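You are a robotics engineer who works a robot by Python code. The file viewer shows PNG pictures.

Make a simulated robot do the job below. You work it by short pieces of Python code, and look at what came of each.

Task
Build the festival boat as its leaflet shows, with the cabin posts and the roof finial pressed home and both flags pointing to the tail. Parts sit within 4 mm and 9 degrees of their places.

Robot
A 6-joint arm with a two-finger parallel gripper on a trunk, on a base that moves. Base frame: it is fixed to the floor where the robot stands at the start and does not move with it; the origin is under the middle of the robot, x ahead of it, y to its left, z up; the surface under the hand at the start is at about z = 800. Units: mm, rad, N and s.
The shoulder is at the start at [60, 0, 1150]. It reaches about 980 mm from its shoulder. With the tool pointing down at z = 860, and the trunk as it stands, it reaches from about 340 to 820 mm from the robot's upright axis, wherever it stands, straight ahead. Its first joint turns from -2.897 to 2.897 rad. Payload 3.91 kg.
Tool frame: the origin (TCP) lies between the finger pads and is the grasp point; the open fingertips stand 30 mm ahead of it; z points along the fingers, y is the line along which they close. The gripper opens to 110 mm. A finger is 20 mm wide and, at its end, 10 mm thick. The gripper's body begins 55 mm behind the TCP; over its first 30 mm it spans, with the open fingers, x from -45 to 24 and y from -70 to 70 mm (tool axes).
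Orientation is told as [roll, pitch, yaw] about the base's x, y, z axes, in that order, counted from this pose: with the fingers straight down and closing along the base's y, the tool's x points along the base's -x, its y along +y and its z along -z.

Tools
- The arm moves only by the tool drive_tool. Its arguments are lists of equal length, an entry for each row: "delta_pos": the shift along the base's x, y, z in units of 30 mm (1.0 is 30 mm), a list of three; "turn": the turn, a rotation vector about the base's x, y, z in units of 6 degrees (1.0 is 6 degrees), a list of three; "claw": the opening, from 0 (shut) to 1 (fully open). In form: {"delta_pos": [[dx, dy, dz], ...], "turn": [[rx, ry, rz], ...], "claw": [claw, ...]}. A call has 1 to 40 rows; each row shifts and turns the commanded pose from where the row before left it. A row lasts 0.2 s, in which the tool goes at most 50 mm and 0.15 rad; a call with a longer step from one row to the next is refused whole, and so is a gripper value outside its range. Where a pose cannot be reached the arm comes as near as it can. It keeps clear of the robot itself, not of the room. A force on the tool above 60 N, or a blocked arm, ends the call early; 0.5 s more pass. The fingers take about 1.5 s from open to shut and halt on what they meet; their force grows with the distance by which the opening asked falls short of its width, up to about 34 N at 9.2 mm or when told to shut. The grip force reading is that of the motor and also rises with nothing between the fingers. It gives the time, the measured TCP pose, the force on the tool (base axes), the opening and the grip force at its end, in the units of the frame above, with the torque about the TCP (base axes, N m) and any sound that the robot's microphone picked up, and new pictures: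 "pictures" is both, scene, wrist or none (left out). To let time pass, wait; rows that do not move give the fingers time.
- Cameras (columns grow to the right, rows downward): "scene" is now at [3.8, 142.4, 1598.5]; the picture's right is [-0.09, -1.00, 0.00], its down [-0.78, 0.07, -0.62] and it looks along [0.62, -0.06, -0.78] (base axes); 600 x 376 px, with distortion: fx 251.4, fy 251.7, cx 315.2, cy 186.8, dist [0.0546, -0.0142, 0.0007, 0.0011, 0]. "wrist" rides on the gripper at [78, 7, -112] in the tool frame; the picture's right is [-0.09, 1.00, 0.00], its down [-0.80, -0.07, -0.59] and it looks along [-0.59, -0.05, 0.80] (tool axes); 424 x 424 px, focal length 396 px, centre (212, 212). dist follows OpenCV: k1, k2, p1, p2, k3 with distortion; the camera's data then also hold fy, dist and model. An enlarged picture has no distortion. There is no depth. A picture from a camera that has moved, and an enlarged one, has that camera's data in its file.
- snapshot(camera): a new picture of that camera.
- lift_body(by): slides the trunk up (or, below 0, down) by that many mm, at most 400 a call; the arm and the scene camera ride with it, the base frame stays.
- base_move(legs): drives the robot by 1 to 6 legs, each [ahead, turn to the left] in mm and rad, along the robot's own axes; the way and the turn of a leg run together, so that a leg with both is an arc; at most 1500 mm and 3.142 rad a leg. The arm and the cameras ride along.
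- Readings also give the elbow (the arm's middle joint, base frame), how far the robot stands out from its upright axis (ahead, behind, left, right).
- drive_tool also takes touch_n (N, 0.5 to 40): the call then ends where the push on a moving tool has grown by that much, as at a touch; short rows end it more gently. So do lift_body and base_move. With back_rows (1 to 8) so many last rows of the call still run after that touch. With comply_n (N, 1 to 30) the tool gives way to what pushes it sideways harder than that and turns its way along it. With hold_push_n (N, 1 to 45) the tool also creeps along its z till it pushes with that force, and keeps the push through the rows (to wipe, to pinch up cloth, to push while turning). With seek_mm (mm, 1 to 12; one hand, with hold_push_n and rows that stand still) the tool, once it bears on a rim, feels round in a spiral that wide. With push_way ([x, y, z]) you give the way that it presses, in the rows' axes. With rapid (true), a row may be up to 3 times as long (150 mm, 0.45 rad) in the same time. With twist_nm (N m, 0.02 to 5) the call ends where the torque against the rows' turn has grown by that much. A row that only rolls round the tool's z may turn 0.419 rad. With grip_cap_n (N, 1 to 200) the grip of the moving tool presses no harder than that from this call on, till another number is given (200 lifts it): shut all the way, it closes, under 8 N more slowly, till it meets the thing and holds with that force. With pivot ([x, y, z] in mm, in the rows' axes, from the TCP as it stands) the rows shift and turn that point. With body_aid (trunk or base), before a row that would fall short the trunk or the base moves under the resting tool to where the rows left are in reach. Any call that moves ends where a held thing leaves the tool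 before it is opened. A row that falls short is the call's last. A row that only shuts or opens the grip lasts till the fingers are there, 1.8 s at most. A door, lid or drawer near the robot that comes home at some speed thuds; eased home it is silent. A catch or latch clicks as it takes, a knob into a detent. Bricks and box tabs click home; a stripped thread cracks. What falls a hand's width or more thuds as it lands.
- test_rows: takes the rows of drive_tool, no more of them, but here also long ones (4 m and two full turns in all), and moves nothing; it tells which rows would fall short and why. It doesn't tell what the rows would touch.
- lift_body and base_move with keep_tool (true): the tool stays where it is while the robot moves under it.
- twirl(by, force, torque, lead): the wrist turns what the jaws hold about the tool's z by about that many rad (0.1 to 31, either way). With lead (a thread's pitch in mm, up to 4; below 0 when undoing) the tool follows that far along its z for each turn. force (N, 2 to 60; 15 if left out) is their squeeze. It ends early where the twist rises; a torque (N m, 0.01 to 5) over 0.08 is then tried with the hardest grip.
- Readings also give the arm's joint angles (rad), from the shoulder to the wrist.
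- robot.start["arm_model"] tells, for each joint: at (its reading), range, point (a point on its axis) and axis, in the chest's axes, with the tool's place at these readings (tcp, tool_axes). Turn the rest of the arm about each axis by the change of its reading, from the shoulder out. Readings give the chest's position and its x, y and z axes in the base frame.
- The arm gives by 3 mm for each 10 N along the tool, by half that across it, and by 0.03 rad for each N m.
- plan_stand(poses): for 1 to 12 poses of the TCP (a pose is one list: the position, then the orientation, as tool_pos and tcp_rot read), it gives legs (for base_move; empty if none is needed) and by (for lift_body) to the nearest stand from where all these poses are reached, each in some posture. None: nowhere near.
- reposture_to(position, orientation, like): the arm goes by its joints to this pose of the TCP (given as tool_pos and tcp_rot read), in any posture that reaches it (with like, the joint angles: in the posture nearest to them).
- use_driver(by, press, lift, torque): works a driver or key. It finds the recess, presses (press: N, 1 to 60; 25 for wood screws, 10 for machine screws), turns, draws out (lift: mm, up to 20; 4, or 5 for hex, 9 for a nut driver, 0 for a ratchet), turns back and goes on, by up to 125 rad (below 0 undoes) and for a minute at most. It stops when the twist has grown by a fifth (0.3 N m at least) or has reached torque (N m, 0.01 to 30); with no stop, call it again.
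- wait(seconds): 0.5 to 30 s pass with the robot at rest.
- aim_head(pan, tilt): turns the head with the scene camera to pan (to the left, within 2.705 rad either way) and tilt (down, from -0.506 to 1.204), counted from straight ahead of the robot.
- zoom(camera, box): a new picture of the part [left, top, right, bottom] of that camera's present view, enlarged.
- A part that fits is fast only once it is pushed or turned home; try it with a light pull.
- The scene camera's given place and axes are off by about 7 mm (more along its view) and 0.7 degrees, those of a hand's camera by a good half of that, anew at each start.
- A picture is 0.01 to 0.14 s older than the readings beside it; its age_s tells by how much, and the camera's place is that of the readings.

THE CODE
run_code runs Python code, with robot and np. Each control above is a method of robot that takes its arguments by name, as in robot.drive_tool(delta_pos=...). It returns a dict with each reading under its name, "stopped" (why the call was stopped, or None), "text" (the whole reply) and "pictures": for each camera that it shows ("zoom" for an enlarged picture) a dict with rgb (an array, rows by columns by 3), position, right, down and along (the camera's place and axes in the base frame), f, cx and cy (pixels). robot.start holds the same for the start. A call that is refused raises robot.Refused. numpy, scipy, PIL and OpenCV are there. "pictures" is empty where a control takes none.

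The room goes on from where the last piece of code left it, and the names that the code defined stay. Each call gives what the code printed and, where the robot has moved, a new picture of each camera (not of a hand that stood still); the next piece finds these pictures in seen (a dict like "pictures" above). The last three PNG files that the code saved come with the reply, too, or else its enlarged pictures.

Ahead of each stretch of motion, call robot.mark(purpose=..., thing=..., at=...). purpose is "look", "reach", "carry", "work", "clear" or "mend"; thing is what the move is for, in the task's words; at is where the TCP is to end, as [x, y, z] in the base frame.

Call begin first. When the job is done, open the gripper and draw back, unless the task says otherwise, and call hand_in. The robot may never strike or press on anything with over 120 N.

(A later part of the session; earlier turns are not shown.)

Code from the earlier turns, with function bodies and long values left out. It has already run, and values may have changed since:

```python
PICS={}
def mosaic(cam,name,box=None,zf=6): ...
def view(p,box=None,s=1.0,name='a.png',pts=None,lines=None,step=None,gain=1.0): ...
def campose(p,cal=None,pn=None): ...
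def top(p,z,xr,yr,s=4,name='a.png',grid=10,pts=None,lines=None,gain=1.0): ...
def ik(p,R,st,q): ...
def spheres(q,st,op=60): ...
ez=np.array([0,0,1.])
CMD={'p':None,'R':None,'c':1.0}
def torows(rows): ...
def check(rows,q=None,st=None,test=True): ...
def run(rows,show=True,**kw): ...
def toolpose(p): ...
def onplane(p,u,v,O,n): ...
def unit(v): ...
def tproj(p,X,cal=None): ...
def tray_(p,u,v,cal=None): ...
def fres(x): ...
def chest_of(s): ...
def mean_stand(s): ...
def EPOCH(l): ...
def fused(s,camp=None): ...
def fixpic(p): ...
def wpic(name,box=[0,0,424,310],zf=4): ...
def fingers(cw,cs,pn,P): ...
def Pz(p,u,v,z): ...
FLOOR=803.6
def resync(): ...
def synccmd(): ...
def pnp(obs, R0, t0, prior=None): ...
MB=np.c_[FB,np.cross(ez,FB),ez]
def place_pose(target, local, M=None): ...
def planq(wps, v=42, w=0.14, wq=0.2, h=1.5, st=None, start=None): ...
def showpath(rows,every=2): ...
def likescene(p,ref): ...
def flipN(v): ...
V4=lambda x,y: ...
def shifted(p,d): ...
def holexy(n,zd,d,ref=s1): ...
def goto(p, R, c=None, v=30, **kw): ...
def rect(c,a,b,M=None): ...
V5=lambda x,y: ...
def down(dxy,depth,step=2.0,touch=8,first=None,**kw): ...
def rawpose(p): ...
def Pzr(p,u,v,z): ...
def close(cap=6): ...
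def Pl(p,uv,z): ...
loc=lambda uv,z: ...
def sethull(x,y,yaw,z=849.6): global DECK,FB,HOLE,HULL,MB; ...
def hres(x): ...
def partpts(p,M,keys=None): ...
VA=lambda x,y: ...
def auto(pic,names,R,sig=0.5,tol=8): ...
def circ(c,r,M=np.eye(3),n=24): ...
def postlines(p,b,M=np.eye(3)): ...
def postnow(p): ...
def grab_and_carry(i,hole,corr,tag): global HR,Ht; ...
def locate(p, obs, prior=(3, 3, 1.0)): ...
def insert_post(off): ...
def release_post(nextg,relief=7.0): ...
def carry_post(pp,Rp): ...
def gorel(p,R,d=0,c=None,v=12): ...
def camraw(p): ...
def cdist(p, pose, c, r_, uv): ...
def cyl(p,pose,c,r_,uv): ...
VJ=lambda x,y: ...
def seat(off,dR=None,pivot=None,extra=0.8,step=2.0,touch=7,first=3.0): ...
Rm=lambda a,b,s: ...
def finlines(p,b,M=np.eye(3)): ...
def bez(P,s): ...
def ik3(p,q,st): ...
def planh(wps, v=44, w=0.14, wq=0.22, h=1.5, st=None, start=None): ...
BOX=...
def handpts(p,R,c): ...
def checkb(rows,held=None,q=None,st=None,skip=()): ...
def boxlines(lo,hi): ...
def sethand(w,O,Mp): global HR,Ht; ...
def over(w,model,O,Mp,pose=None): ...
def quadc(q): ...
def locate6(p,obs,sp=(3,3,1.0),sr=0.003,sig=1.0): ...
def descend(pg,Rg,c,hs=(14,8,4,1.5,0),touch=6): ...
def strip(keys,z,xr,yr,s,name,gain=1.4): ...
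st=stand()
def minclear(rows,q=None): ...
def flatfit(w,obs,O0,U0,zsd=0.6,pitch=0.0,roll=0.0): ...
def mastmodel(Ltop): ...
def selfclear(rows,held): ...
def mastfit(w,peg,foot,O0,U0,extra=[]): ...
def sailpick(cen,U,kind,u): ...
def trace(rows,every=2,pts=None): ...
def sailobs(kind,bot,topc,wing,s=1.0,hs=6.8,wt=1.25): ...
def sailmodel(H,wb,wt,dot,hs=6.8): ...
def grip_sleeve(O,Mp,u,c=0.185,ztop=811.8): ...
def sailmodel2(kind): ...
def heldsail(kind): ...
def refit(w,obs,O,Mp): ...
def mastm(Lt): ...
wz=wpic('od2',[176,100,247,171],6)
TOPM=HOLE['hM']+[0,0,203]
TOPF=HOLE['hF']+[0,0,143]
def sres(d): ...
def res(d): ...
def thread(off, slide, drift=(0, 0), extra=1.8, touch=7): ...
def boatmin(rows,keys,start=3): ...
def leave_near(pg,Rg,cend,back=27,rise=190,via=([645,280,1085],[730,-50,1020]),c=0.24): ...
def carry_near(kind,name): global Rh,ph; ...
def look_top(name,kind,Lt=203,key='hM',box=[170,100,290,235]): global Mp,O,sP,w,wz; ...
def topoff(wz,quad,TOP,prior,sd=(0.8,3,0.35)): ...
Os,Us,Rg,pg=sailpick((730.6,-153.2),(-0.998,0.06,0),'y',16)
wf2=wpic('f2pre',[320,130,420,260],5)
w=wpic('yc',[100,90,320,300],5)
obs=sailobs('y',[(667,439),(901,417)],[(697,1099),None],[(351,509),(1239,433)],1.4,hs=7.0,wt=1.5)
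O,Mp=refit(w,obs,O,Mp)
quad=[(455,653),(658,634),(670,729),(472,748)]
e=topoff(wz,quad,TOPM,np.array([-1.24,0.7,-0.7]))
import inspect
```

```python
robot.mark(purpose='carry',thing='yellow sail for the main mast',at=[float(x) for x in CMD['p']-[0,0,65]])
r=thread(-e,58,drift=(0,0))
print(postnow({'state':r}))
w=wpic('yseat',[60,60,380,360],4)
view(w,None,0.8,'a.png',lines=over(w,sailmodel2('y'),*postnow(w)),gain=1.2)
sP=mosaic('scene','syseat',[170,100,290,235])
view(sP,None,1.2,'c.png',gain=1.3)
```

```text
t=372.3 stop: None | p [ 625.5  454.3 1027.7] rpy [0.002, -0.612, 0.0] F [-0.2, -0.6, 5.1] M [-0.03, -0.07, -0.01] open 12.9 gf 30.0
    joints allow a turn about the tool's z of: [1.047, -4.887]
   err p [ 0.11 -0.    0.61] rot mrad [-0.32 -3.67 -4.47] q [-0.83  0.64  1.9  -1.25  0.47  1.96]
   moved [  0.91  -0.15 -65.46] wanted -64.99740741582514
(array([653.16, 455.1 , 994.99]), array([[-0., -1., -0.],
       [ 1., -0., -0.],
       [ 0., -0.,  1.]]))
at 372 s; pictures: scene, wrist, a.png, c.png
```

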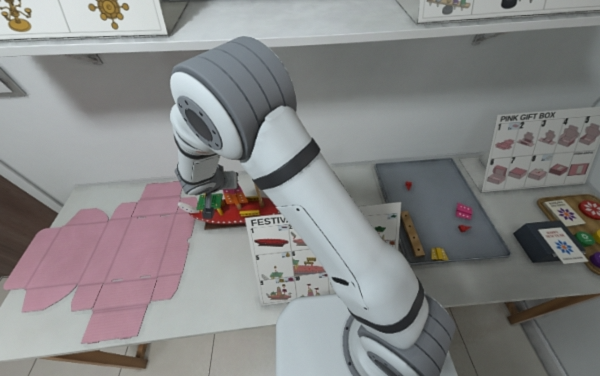

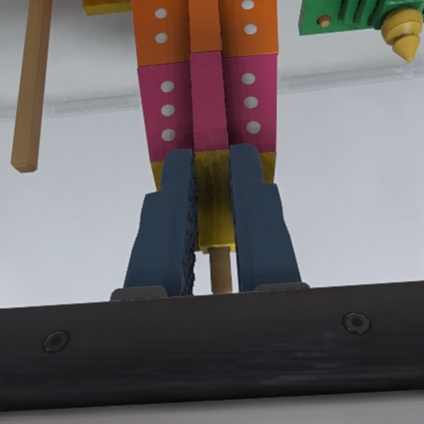

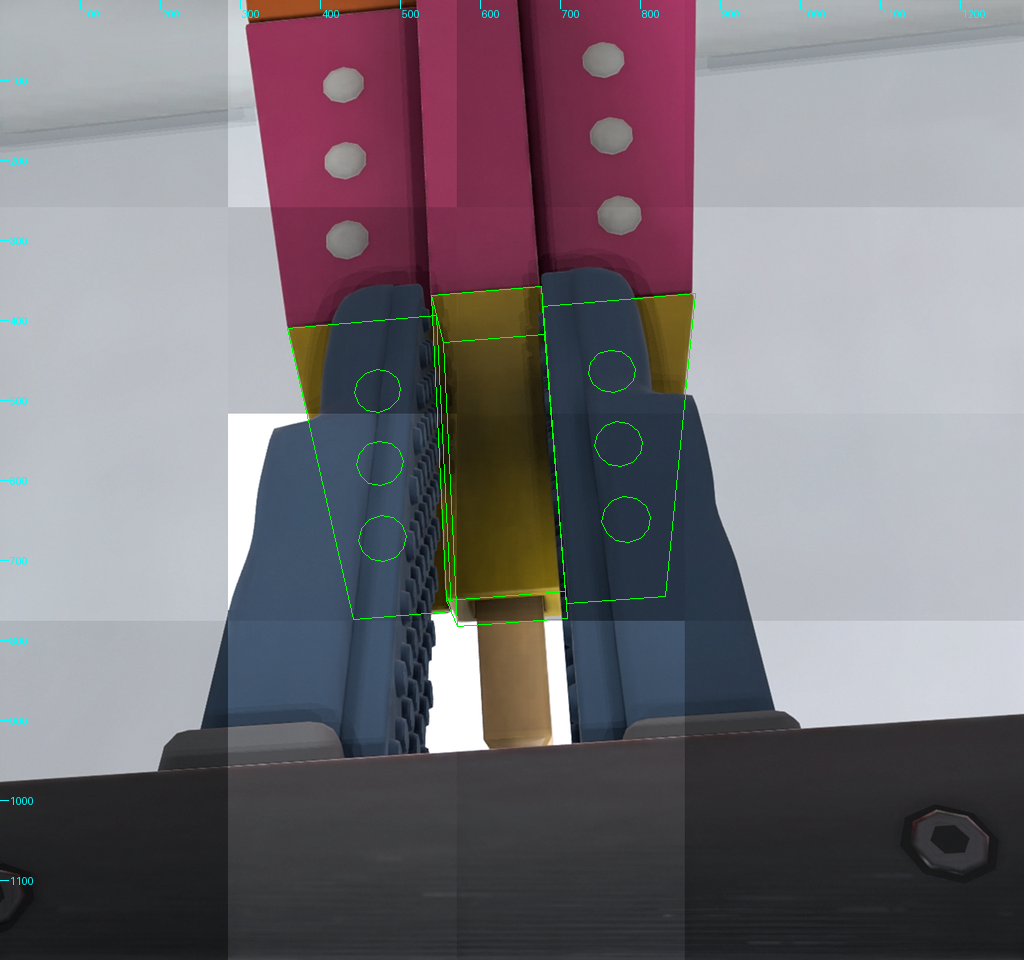

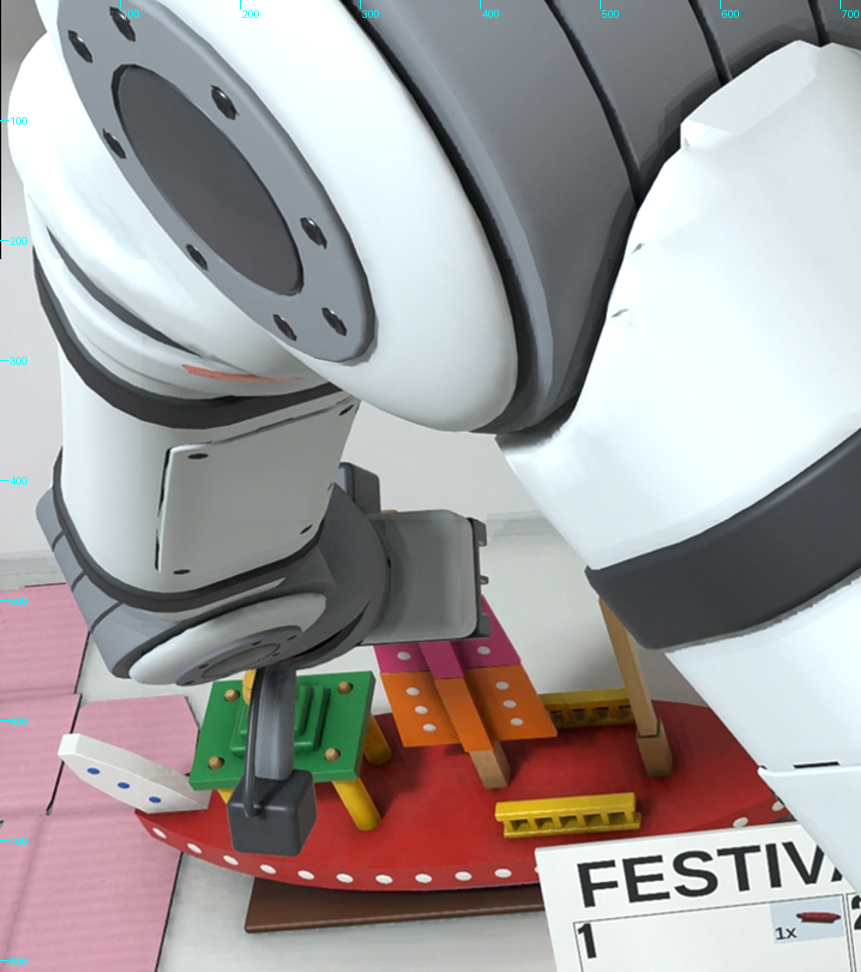

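```python
BOX['mainS']=([644,417,884],[659,495,1035])
sT=mosaic('scene','sT2',[385,155,510,275]); likescene(sT,PICS['sD'])
view(sT,None,1.3,'a.png',gain=1.3)
```

```text
at 372 s; pictures: a.png
```

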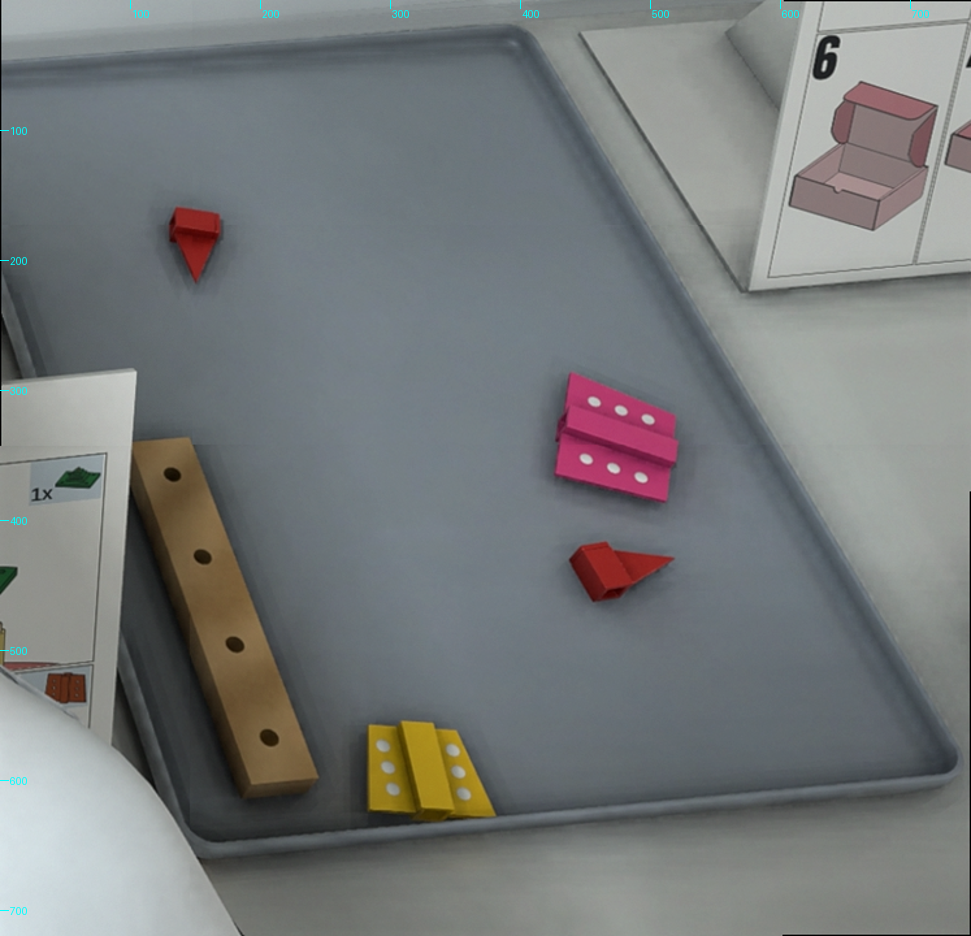

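```python
print(list(PICS.keys()))
Os,Us,Rg,pg=sailpick((595.5,-385.5),(-0.49,-0.87,0),'m',19)
Ms=np.c_[np.cross(ez,Us),ez,Us]
view(sT,[400,260,560,410],6,'a.png',gain=1.3,lines=over(sT,sailmodel2('m'),Os,Ms,campose(sT)))
top(sT,FLOOR+8.2,(480,660),(-440,-310),6,'b.png',gain=1.3)
print(pg,Rg)
```

```text
['s0', 'w0', 's0f', 's0a', 's0b', 's1', 's1f', 'w1', 'w2', 's2', 's2a', 'w3', 'w4', 'w5', 's3', 'w6', 's4', 'w7', 's5', 'w8', 's6', 'w9', 'wA', 'wB', 's7', 'L1', 's8', 'wC', 's9', 'wD', 'wE', 'sA', 'wF', 'sB', 'sC', 'sD', 'wG', 'wH', 'wI', 'wJ', 'wK', 'sE', 'wL', 'sF', 'wM', 'sG', 'wN', 'sH', 'wP2', 'sP2', 'wO', 'wP3', 'sP3', 'wQ', 'wP4', 'sP4', 'wR', 'sI', 'wS', 'wT', 'sJ', 'wU', 'sK', 'sL', 'wV', 'sM', 'wW', 'wX', 'wY', 'sN', 'wZ', 'r2a', 'sO', 'r2b', 'r2c', 'r2d', 'sP', 'r2e', 'r1a', 'sO2', 'r1c', 'r1d', 'r1e', 'm1a', 'sO3', 'm1c', 'm1d', 'sM1', 'm1e', 'm2a', 'sO4', 'm2b', 'sQ', 'm2b2', 'm2c', 'm2d', 'm2e', 'm2f', 'm2g', 'm2h', 'm2i', 'm2j', 'm2k', 'sM2', 'm2l', 'sM3', 'm2m', 'sR', 'oa', 'sO5', 'oc', 'od', 'sS1', 'od2', 'oe', 'ma', 'sO6', 'mc', 'md', 'mdz', 'smd', 'me', 'ya', 'f2pre', 'yc', 'yd', 'ydz', 'syd', 'yseat', 'syseat', 'sT2']
[ 589.2  -396.69  837.7 ] [[ 0.28  0.87  0.4 ]
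 [ 0.5  -0.49  0.71]
 [ 0.82  0.   -0.57]]
at 372 s; pictures: a.png, b.png
```

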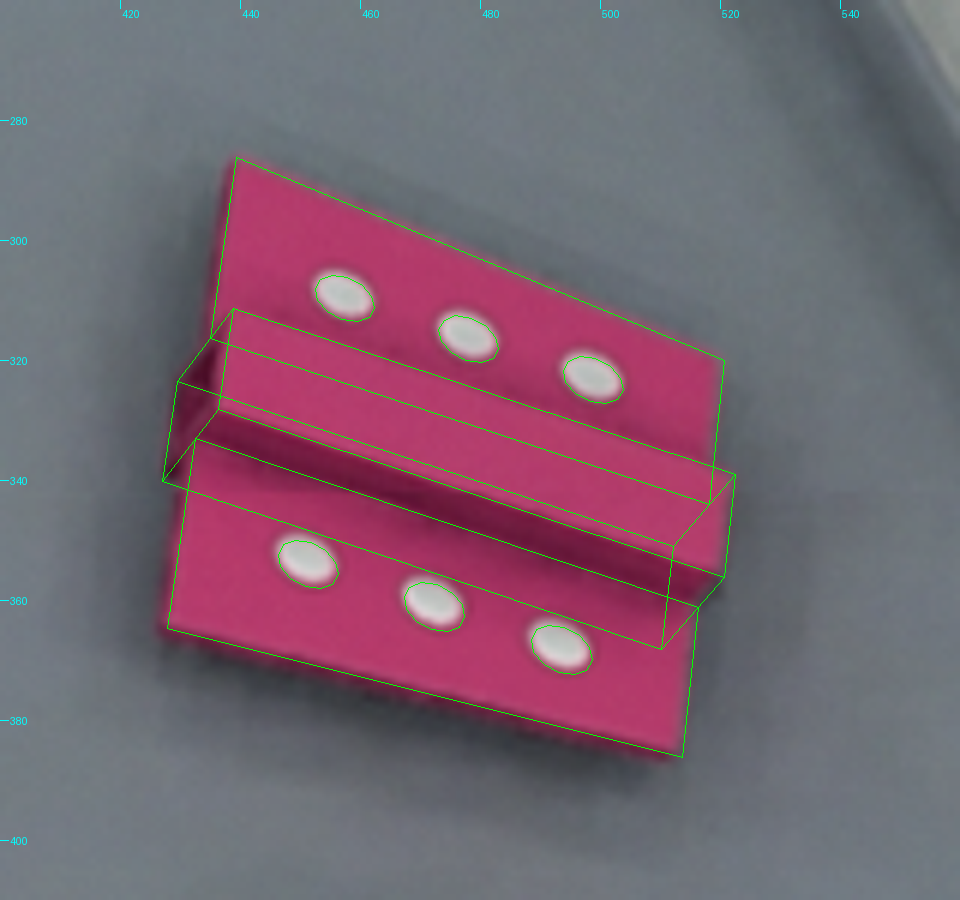

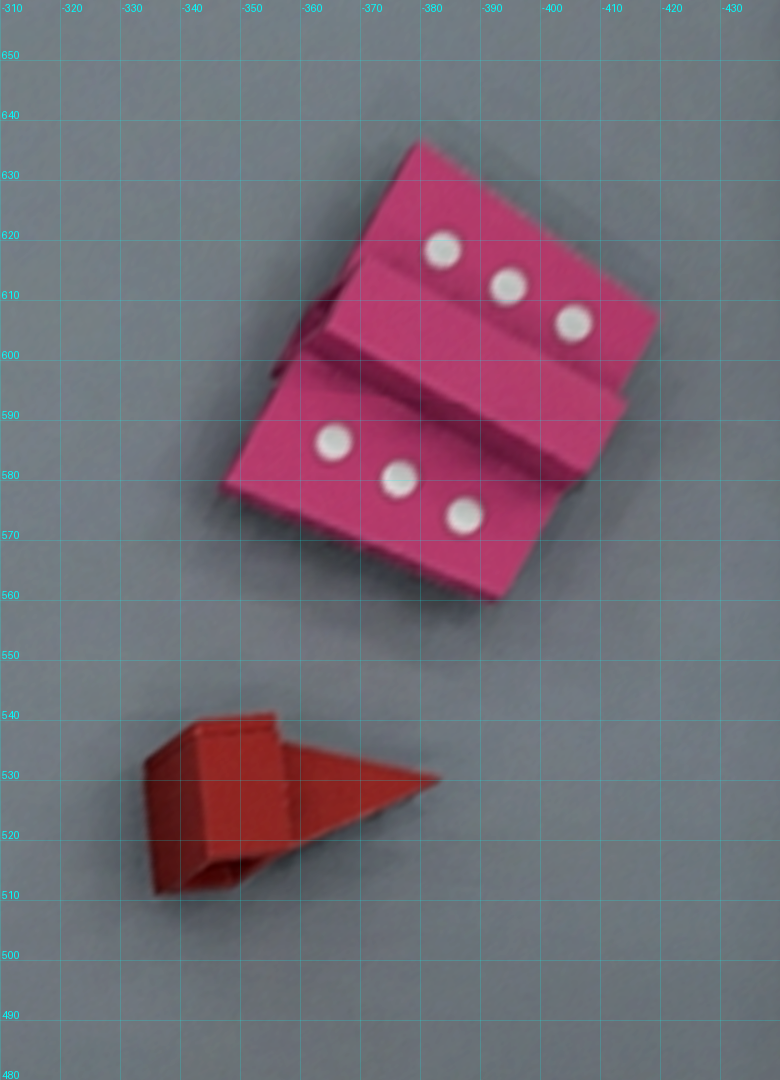

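```python
rel,rows,ok=leave_near(pg,Rg,0.185,rise=90,via=([645,280,1095],[740,-80,1020]))
print(ok); trace(rows,2)
```

```text
rows 27 end q [1.09 1.44 0.87 0.77 1.5  0.68] lim 0.50 dq 0.13 err 0.0 minbend 0.47 {'leaf': 67, 'shelf': 18}
  test: every row is in reach
  near: {'table': (32, 26), 'main': (7, 0), 'mainS': (0, 0)}
boat 30.73689084845543
False
0 [ 620.  454. 1036.] [ 0.57  0.   -0.82] [-1.23  0.47  1.94] {'main': 7, 'mainS': 0} 
2 [ 600.  441. 1079.] [ 0.57 -0.02 -0.82] [-1.1   0.53  1.85] {'main': 22, 'mainS': 30} 
4 [ 615.  373. 1090.] [ 0.47 -0.18 -0.86] [-0.85  0.66  1.69] {'mainS': 40} 
6 [ 630.  293. 1084.] [ 0.29 -0.31 -0.91] [-0.64  0.77  1.57] {} 
8 [ 642.  210. 1073.] [ 0.08 -0.35 -0.93] [-0.48  0.86  1.46] {} 
10 [ 649.  128. 1059.] [-0.11 -0.29 -0.95] [-0.33  0.93  1.37] {'shelf': 36} 
12 [ 653.   45. 1044.] [-0.26 -0.17 -0.95] [-0.19  1.01  1.28] {'shelf': 21} 
14 [ 651.  -39. 1028.] [-0.34  0.02 -0.94] [-0.06  1.08  1.2 ] {'shelf': 20} 
16 [ 645. -122. 1010.] [-0.32  0.22 -0.92] [0.08 1.15 1.11] {'shelf': 40} 
18 [ 634. -204.  991.] [-0.21  0.41 -0.89] [0.23 1.23 1.02] {} 
20 [ 618. -285.  967.] [-0.03  0.56 -0.83] [0.39 1.31 0.92] {} 
22 [ 599. -356.  938.] [ 0.2   0.66 -0.72] [0.58 1.41 0.8 ] {} 
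24 [ 589. -394.  896.] [ 0.39  0.71 -0.59] [0.75 1.5  0.69] {} 
26 [ 589. -397.  860.] [ 0.4   0.71 -0.57] [0.77 1.5  0.68] {}
at 372 s; pictures: scene, wrist
```

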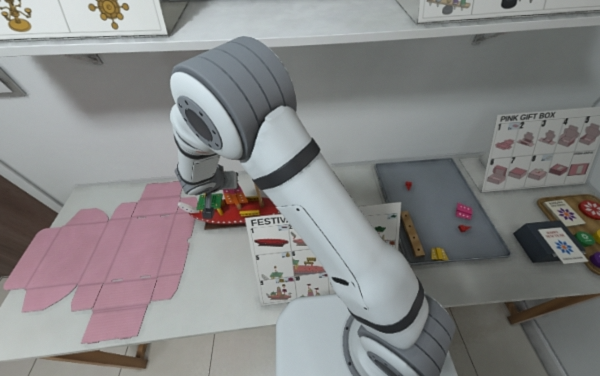

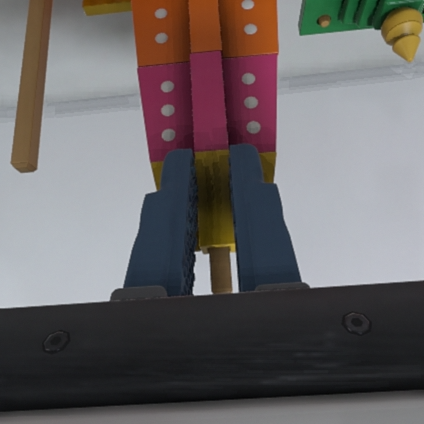

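```python
rel,rows,ok=leave_near(pg,Rg,0.185,rise=90,via=([640,280,1075],[705,-80,990]))
print(ok); trace(rows,2)
```

```text
rows 27 end q [1.09 1.44 0.87 0.77 1.5  0.68] lim 0.50 dq 0.13 err 0.0 minbend 0.47 {'leaf': 62, 'shelf': 25}
  test: every row is in reach
  near: {'table': (32, 26), 'main': (7, 0), 'mainS': (0, 0)}
boat 30.666093367132603
True
0 [ 620.  454. 1036.] [ 0.57  0.   -0.82] [-1.22  0.47  1.94] {'main': 7, 'mainS': 0} 
2 [ 600.  440. 1078.] [ 0.57 -0.02 -0.82] [-1.1   0.53  1.85] {'main': 22, 'mainS': 30} 
4 [ 612.  372. 1084.] [ 0.46 -0.19 -0.87] [-0.84  0.66  1.69] {'mainS': 38} 
6 [ 624.  292. 1073.] [ 0.27 -0.32 -0.91] [-0.64  0.77  1.57] {} 
8 [ 632.  210. 1059.] [ 0.06 -0.36 -0.93] [-0.48  0.86  1.46] {} 
10 [ 638.  130. 1045.] [-0.14 -0.31 -0.94] [-0.34  0.93  1.37] {'shelf': 43} 
12 [ 640.   49. 1030.] [-0.3  -0.17 -0.94] [-0.2   1.    1.29] {'shelf': 28} 
14 [ 638.  -33. 1014.] [-0.37  0.02 -0.93] [-0.07  1.07  1.2 ] {'shelf': 28} 
16 [ 633. -117.  998.] [-0.35  0.23 -0.91] [0.07 1.15 1.12] {'shelf': 44} 
18 [ 624. -200.  981.] [-0.24  0.42 -0.87] [0.22 1.22 1.03] {} 
20 [ 611. -282.  961.] [-0.04  0.57 -0.82] [0.38 1.31 0.92] {} 
22 [ 596. -355.  935.] [ 0.2   0.67 -0.72] [0.58 1.41 0.8 ] {} 
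24 [ 589. -394.  896.] [ 0.39  0.71 -0.59] [0.75 1.5  0.69] {} 
26 [ 589. -397.  860.] [ 0.4   0.71 -0.57] [0.77 1.5  0.68] {}
at 372 s; pictures: scene, wrist
```

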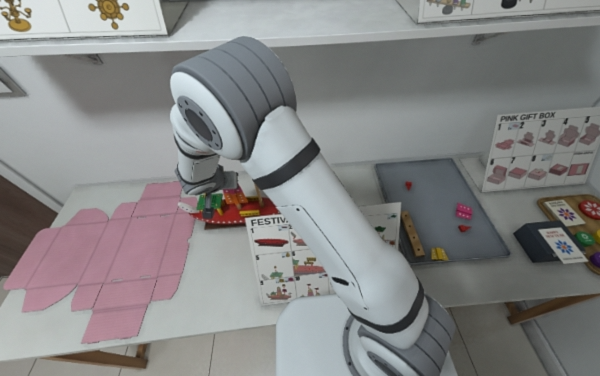

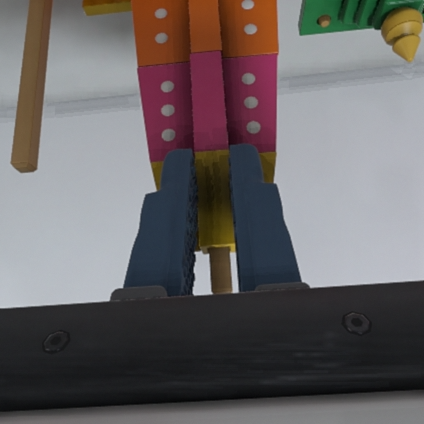

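```python
sB_=mosaic('scene','sRight',[470,110,600,290],4); likescene(sB_,PICS['sD'])
qe=check(rows,test=False)
S=spheres(ik(pg,Rg,st,qe)[0],st,20)
print(S[np.argsort(S[:,2]-S[:,3])][:60].round())
view(sB_,None,1.5,'a.png',gain=1.3,step=50)
```

```text
rows 27 end q [1.09 1.44 0.87 0.77 1.5  0.68] lim 0.50 dq 0.13 err 0.0 minbend 0.47 {'leaf': 62, 'shelf': 25}
[[ 567. -399.  846.   13.]
 [ 599. -416.  846.   13.]
 [ 505. -435.  853.   19.]
 [ 535. -452.  853.   19.]
 [ 570. -471.  853.   19.]
 [ 601. -489.  853.   19.]
 [ 557. -416.  861.   13.]
 [ 589. -434.  861.   13.]
 [ 495. -452.  868.   19.]
 [ 525. -470.  868.   19.]
 [ 560. -489.  868.   19.]
 [ 590. -506.  868.   19.]
 [ 516. -415.  885.   19.]
 [ 546. -432.  885.   19.]
 [ 581. -452.  885.   19.]
 [ 612. -469.  885.   19.]
 [ 535. -493.  915.   38.]
 [ 506. -433.  900.   19.]
 [ 536. -450.  900.   19.]
 [ 571. -470.  900.   19.]
 [ 601. -487.  900.   19.]
 [ 521. -518.  935.   38.]
 [ 494. -542.  948.   42.]
 [ 507. -543.  955.   42.]
 [ 520. -544.  963.   42.]
 [ 494. -520.  980.   43.]
 [ 571. -444.  975.   24.]
 [ 482. -496. 1004.   45.]
 [ 469. -473. 1028.   46.]
 [ 456. -450. 1052.   48.]
 [ 444. -427. 1077.   49.]
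 [ 431. -403. 1101.   51.]
 [ 418. -380. 1125.   52.]
 [ 391. -331. 1152.   62.]
 [ 365. -281. 1178.   75.]
 [ 365. -281. 1178.   62.]
 [ 337. -231. 1179.   62.]
 [ 310. -180. 1180.   62.]
 [ 282. -130. 1181.   62.]
 [ 255.  -79. 1181.   62.]
 [ 228.  -29. 1182.   62.]
 [ 200.   22. 1183.   62.]
 [ 173.   72. 1184.   62.]]
at 372 s; pictures: a.png
```

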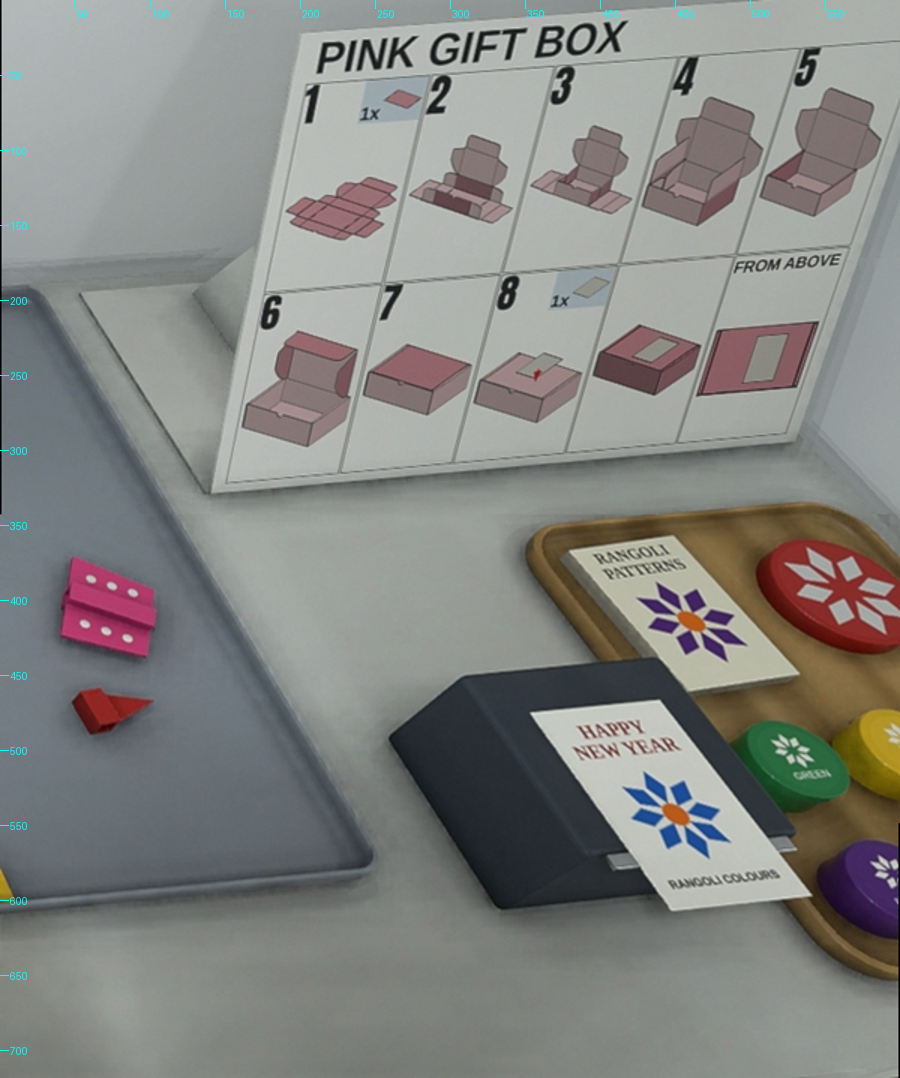

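```python
def Pzc(p,u,v,z):
    o,R=campose(p); d=R@np.array([(u-p['cx'])/p['f'],(v-p['cy'])/p['f'],1]); return o+d*(z-o[2])/d[2]
a=Pzc(sB_,390/1.5,740/1.5,801); b=Pzc(sB_,500/1.5,908/1.5,801); print(a,b)
for z in (840,850,860,870,880,890):
    print(z,[Pzc(sB_,u/1.5,v/1.5,z).round() for u,v in [(465,677),(660,658),(795,832),(600,852),(532,712),(670,908)]])
```

```text
[ 498.67 -520.03  801.  ] [ 393.58 -523.77  801.  ]
840 [array([ 517., -552.,  840.]), array([ 520., -674.,  840.]), array([ 409., -675.,  840.]), array([ 406., -562.,  840.]), array([ 491., -577.,  840.]), array([ 373., -579.,  840.])]
850 [array([ 512., -542.,  850.]), array([ 515., -663.,  850.]), array([ 405., -664.,  850.]), array([ 403., -552.,  850.]), array([ 487., -567.,  850.]), array([ 370., -569.,  850.])]
860 [array([ 506., -533.,  860.]), array([ 510., -652.,  860.]), array([ 401., -653.,  860.]), array([ 399., -542.,  860.]), array([ 482., -557.,  860.]), array([ 367., -559.,  860.])]
870 [array([ 501., -523.,  870.]), array([ 504., -640.,  870.]), array([ 398., -641.,  870.]), array([ 395., -533.,  870.]), array([ 477., -547.,  870.]), array([ 363., -549.,  870.])]
880 [array([ 496., -514.,  880.]), array([ 499., -629.,  880.]), array([ 394., -630.,  880.]), array([ 391., -523.,  880.]), array([ 472., -537.,  880.]), array([ 360., -539.,  880.])]
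890 [array([ 491., -504.,  890.]), array([ 494., -618.,  890.]), array([ 390., -619.,  890.]), array([ 388., -513.,  890.]), array([ 467., -527.,  890.]), array([ 357., -529.,  890.])]
at 372 s; pictures: none, as the robot has not moved
```

```python
BOX['block']=([360,-645,800],[502,-518,881])
checkb(rows+[(pg,Rg,0.185)])
robot.mark(purpose='clear',thing='yellow sail on the main mast',at=[float(x) for x in rows[1][0]])
r=run(rel+rows[:2],show=False); print(r['stopped'])
if not r['stopped']:
    robot.mark(purpose='reach',thing='magenta sail for the fore mast',at=[float(x) for x in pg])
    r=run(rows[2:])
    w=wpic('m3a',[80,80,360,300],4)
    view(w,None,1.0,'a.png',lines=over(w,sailmodel2('m'),Os,Ms),gain=1.2)
    sP=mosaic('scene','sm3a',[170,130,290,235]); likescene(sP,PICS['sD']); view(sP,None,1.2,'c.png',gain=1.3)
```

```text
near: {'table': (10, 27), 'main': (7, 0), 'mainS': (0, 0), 'block': (15, 27)}
None
t=378.9 stop: None | p [ 588.6 -398.   859.8] rpy [-0.005, 0.96, -2.089] F [-0.5, 0.0, 0.6] M [0.0, 0.0, 0.02] open 20.8 gf 0.0
    joints allow a turn about the tool's z of: [2.269, -3.665]
   err p [-0.6  -1.31  0.1 ] rot mrad [ 1.47  2.46 -1.17] q [1.09 1.44 0.87 0.77 1.51 0.68]
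at 379 s; pictures: scene, wrist, a.png, c.png
```

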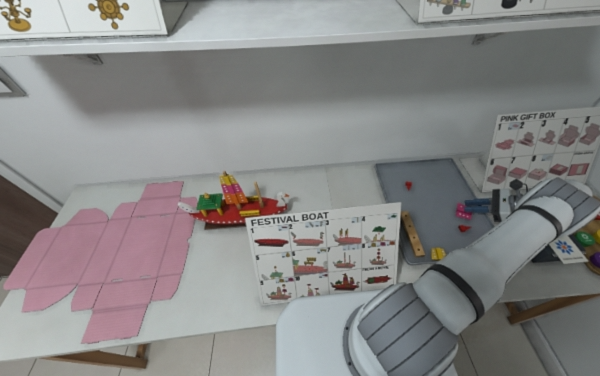

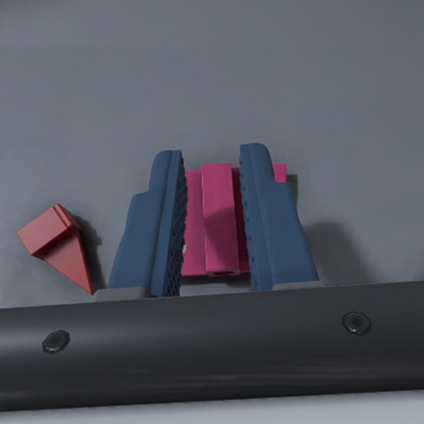

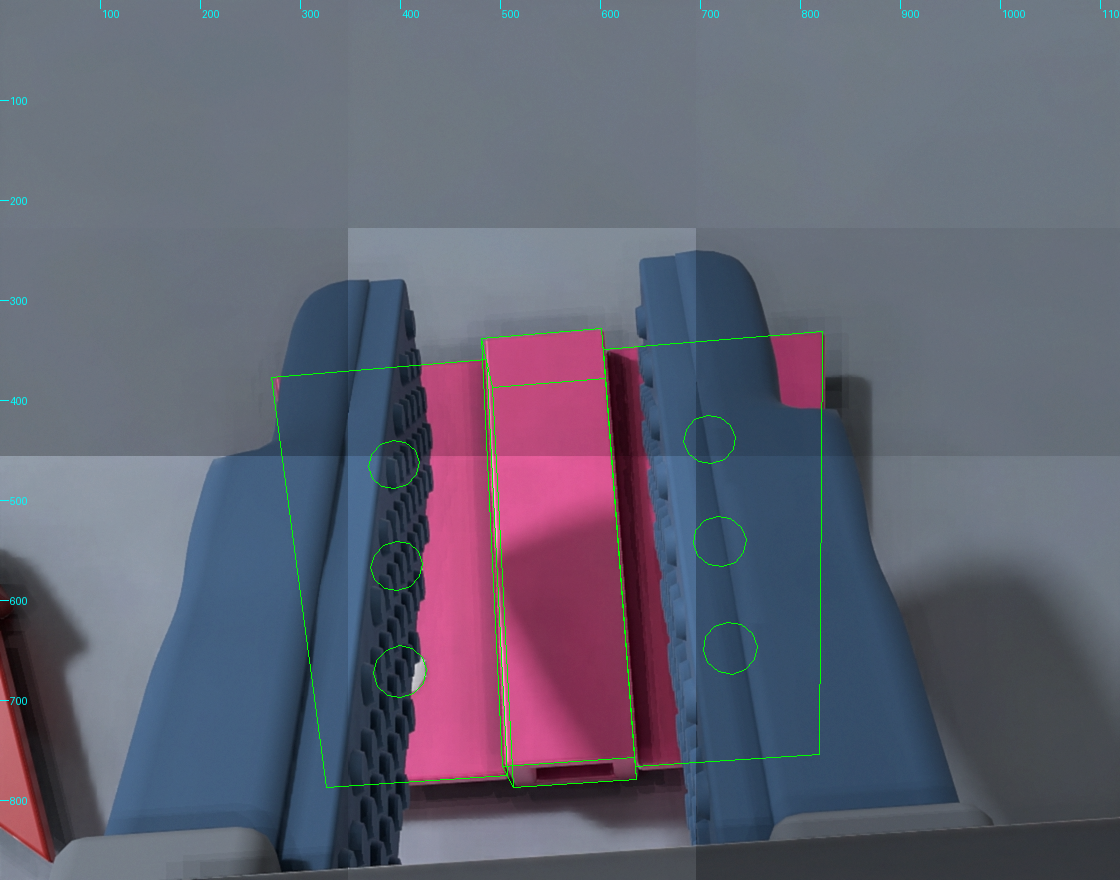

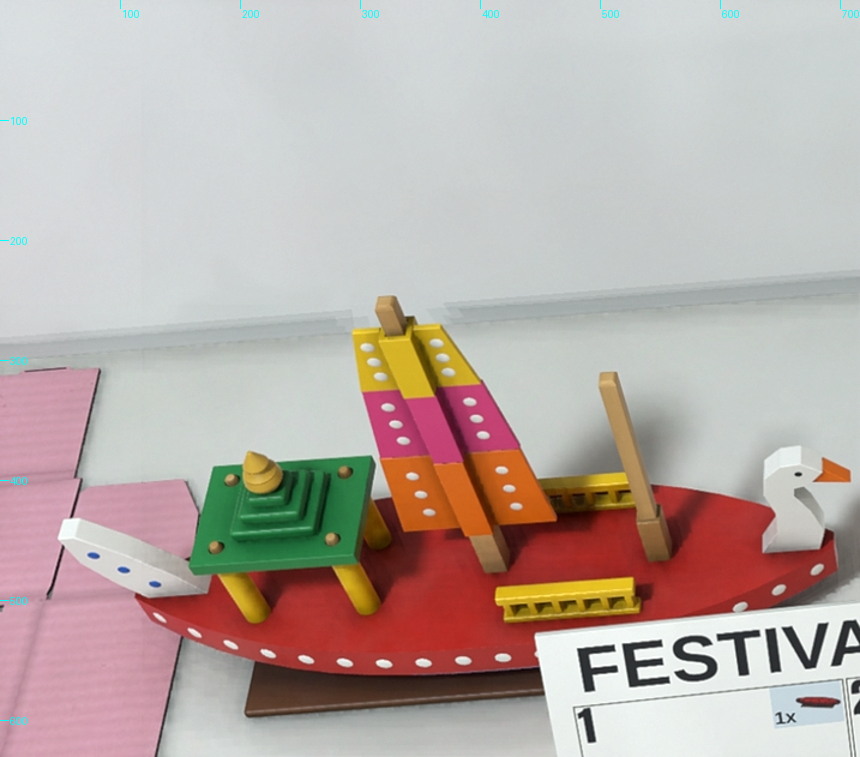

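```python
f1=wpic('f1pre',[0,190,110,305],6); view(f1,None,1.5,'b.png',gain=1.3)
obs=sailobs('m',[(485,340),(602,329)],[(504,767),(634,758)],[(274,378),(823,331)],1.0,hs=7.0,wt=1.5)
O,Mp=flatfit(w,obs,Os,Us,zsd=0.1)
r=grip_sleeve(O,Mp,19,ztop=812.0)
w=wpic('m3c',[100,90,320,300],5)
view(w,None,1.0,'a.png',lines=over(w,sailmodel2('m'),O,Mp),gain=1.2)
```

```text
flatfit [ 0.08 -0.15 -0.02 -0.08] res px [-2.3 -0.6  1.   0.5 -0.3  0.   1.7  0.1 -1.5 -1.2  1.2  0.9]
t=381.1 stop: stopped in row 8: the force on the tool changed by as much as was asked; the commanded pose now lies on the row's line, as far along as the tool got | p [ 589.2 -395.9  837.5] rpy [0.01, 0.962, -2.075] F [-0.5, 0.2, 0.5] M [-0.02, 0.03, 0.0] open 20.8 gf 0.1
    joints allow a turn about the tool's z of: [2.269, -3.665] / stopped in row 8: the force on the tool changed by as much as was asked; the commanded pose now lies on the row's line, as far along as the tool got
   err p [-0.39  0.26  1.17] rot mrad [ 0.08 -3.12  1.08] q [1.09 1.49 0.83 0.77 1.5  0.67]
   off [-0.09  0.86  0.72]
corner [ 598.56 -379.56  812.77] in part frame [-0.38  2.18 18.24]
t=382.8 stop: None | p [ 588.9 -395.7  837.7] rpy [0.012, 0.958, -2.073] F [1.1, -0.1, 0.8] M [-0.02, -0.02, 0.03] open 12.8 gf 31.1
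    mean force: [-0.1, 0.09, 1.21] / joints allow a turn about the tool's z of: [2.269, -3.665]
   err p [-0.27  0.26 -0.52] rot mrad [-4.45  0.77  0.73] q [1.09 1.48 0.84 0.77 1.49 0.66]
at 383 s; pictures: scene, wrist, b.png, a.png
```

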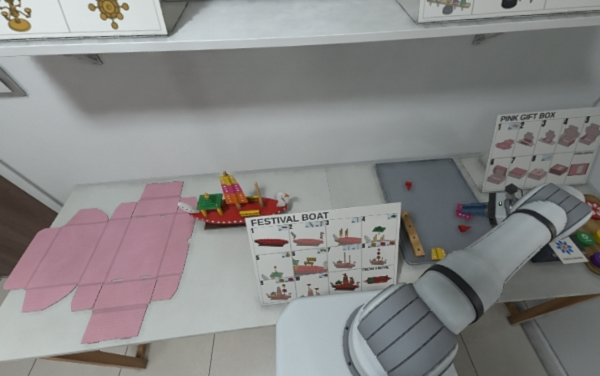

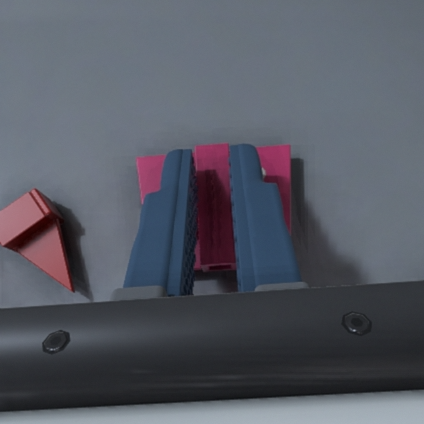

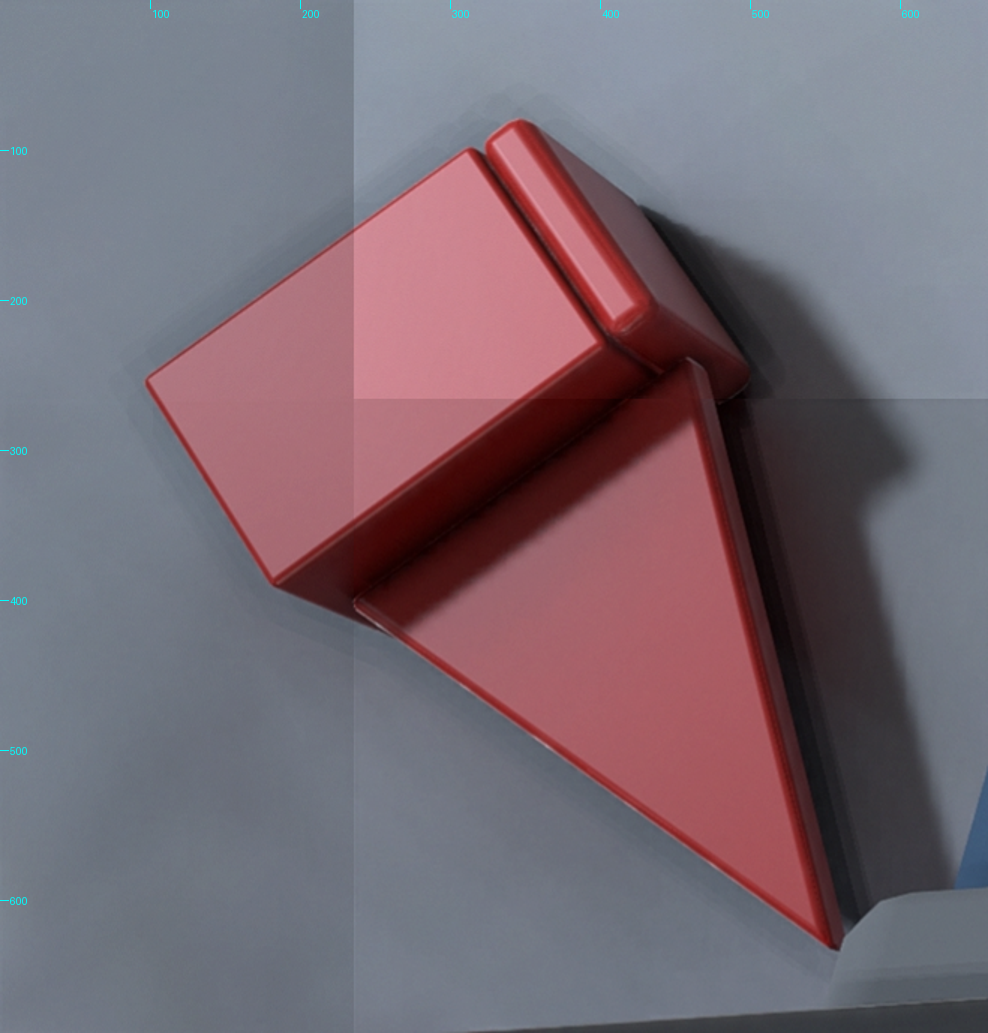

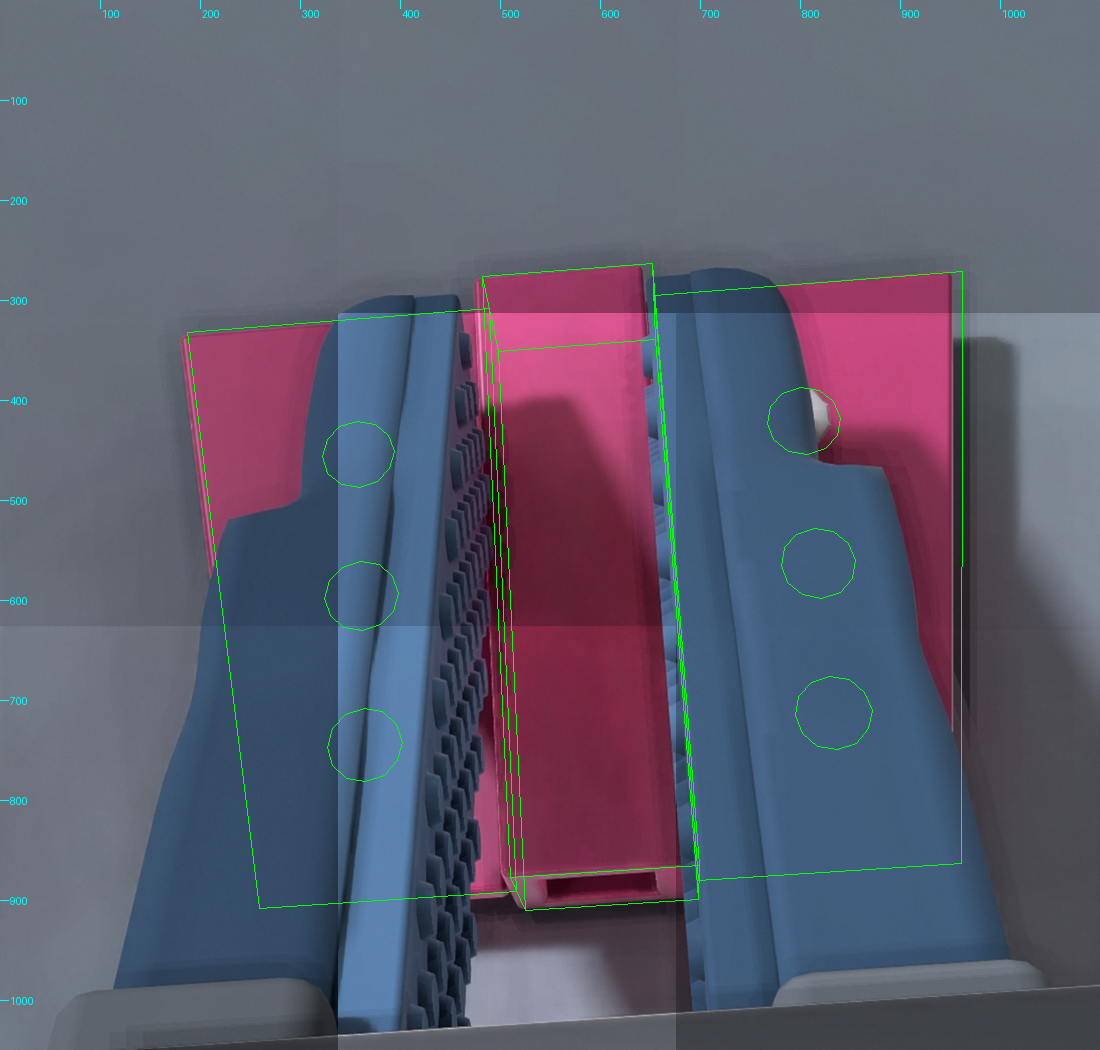

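```python
obs=sailobs('m',[(476,280),(642,266)],[(503,877),None],[(182,337),(952,273)],1.0,hs=7.0,wt=1.5)
O,Mp=refit(w,obs,O,Mp)
view(w,[150,230,1000,950],1.5,'a.png',lines=over(w,sailmodel2('m'),O,Mp),gain=1.3)
FB=np.array([-0.8,-0.7,0.0])
ph,Rh=place_pose(TOPF+[0,0,7]+FB,[0,0,0],MB); resync(); p_=CMD['p'].copy(); print(ph,Rh)
pe,_=place_pose(TOPF+[0,0,-108]+FB,[0,0,0],MB)
rows=planh([('l',p_+[0,0,28],None,0.0,None,None,20),('h',[p_+[20,40,150],[690,-60,1000],[680,300,1065],ph+[0,0,30]],Rh,0.0,(0.03,0.9)),('l',ph,Rh,0.0,None,None,22)],w=0.145)
qe=check(rows); checkb(rows,heldsail('m')); trace(rows,2,pts=[(0,0,0)])
dn=[(ph+(pe-ph)*s,Rh,0.0) for s in np.linspace(0,1,6)]; check(dn,qe,test=False); checkb(dn,q=qe)
```

```text
axis z 810.874863822942
flatfit [-0.76  0.1  -0.01  0.39] res px [-1.9 -1.1  2.3 -1.1  0.2  4.6 -4.5 -2.4  3.5 -1.8]
Ht [-1.16  0.14 45.85]
[[-0.01  0.82 -0.58]
 [ 1.    0.01  0.  ]
 [ 0.01 -0.58 -0.82]]
[ 678.67  372.9  1036.44] [[ 0.82  0.02 -0.58]
 [ 0.01 -1.   -0.01]
 [-0.58  0.   -0.82]]
rows 38 end q [-0.44  1.01  1.12  0.24  1.59 -2.77] lim 0.23 dq 0.13 err 0.0 minbend 1.50 {'wall': 13, 'shelf': 4}
  test: every row is in reach
  near: {'table': (17, 0), 'fore': (15, 37), 'mainS': (31, 37), 'block': (21, 0), 'part-table': (7, 0), 'part-fore': (4, 37), 'part-mainS': (11, 36)}
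0 [ 589. -396.  845.] [ 0.4   0.71 -0.58] [0.77 1.49 0.66] {} [array([ 607., -364.,  818.])]
2 [ 593. -385.  887.] [ 0.38  0.72 -0.58] [0.76 1.5  0.59] {} [array([ 611., -353.,  860.])]
4 [ 602. -359.  914.] [ 0.31  0.75 -0.59] [0.72 1.51 0.34] {} [array([ 616., -326.,  886.])]
6 [ 611. -324.  935.] [ 0.22  0.78 -0.59] [0.68 1.52 0.09] {} [array([ 622., -289.,  907.])]
8 [ 621. -282.  953.] [ 0.12  0.8  -0.59] [ 0.65  1.53 -0.15] {} [array([ 628., -246.,  925.])]
10 [ 631. -235.  968.] [ 0.02  0.81 -0.59] [ 0.61  1.54 -0.38] {} [array([ 633., -198.,  940.])]
12 [ 640. -185.  980.] [-0.1   0.81 -0.58] [ 0.58  1.55 -0.6 ] {} [array([ 636., -148.,  953.])]
14 [ 648. -133.  992.] [-0.22  0.78 -0.58] [ 0.54  1.56 -0.82] {} [array([639., -97., 965.])]
16 [ 655.  -82. 1002.] [-0.33  0.74 -0.58] [ 0.51  1.56 -1.02] {} [array([641., -47., 975.])]
18 [ 661.  -30. 1011.] [-0.43  0.68 -0.59] [ 0.48  1.57 -1.22] {} [array([642.,   2., 984.])]
20 [ 666.   21. 1019.] [-0.52  0.61 -0.6 ] [ 0.45  1.58 -1.41] {'shelf': 34} [array([643.,  50., 991.])]
22 [ 670.   71. 1027.] [-0.59  0.52 -0.62] [ 0.42  1.59 -1.6 ] {'wall': 37, 'shelf': 22} [array([644.,  96., 999.])]
24 [ 674.  119. 1034.] [-0.64  0.43 -0.64] [ 0.39  1.6  -1.78] {'wall': 24, 'shelf': 14} [array([ 645.,  140., 1005.])]
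26 [ 676.  167. 1041.] [-0.66  0.33 -0.67] [ 0.37  1.6  -1.97] {'wall': 16, 'shelf': 8} [array([ 646.,  183., 1011.])]
28 [ 678.  212. 1047.] [-0.67  0.24 -0.7 ] [ 0.34  1.61 -2.16] {'wall': 13, 'shelf': 5} [array([ 647.,  224., 1016.])]
30 [ 679.  255. 1053.] [-0.66  0.15 -0.73] [ 0.31  1.62 -2.36] {'wall': 14, 'shelf': 5} [array([ 648.,  262., 1020.])]
32 [ 679.  295. 1058.] [-0.64  0.08 -0.76] [ 0.27  1.63 -2.56] {'wall': 15, 'shelf': 8} [array([ 649.,  298., 1024.])]
34 [ 679.  338. 1063.] [-0.61  0.01 -0.8 ] [ 0.25  1.63 -2.75] {'wall': 20, 'shelf': 14} [array([ 651.,  338., 1028.])]
36 [ 679.  373. 1044.] [-0.58 -0.01 -0.82] [ 0.24  1.6  -2.77] {'wall': 25, 'shelf': 27, 'fore': 22, 'mainS': 32} [array([ 651.,  372., 1007.])]
37 [ 679.  373. 1036.] [-0.58 -0.01 -0.82] [ 0.24  1.59 -2.77] {'wall': 25, 'shelf': 30, 'fore': 15, 'mainS': 31} [array([ 651.,  372., 1000.])]
rows 6 end q [-0.44  1.19  1.08  0.25  1.44 -2.81] lim 0.19 dq 0.04 err 0.0 minbend 1.44 {'wall': 25, 'shelf': 29}
  near: {'head': (33, 5), 'railF': (23, 5), 'main': (23, 3), 'fore': (-3, 5), 'mainS': (15, 4)}
at 383 s; pictures: scene, wrist, a.png
```

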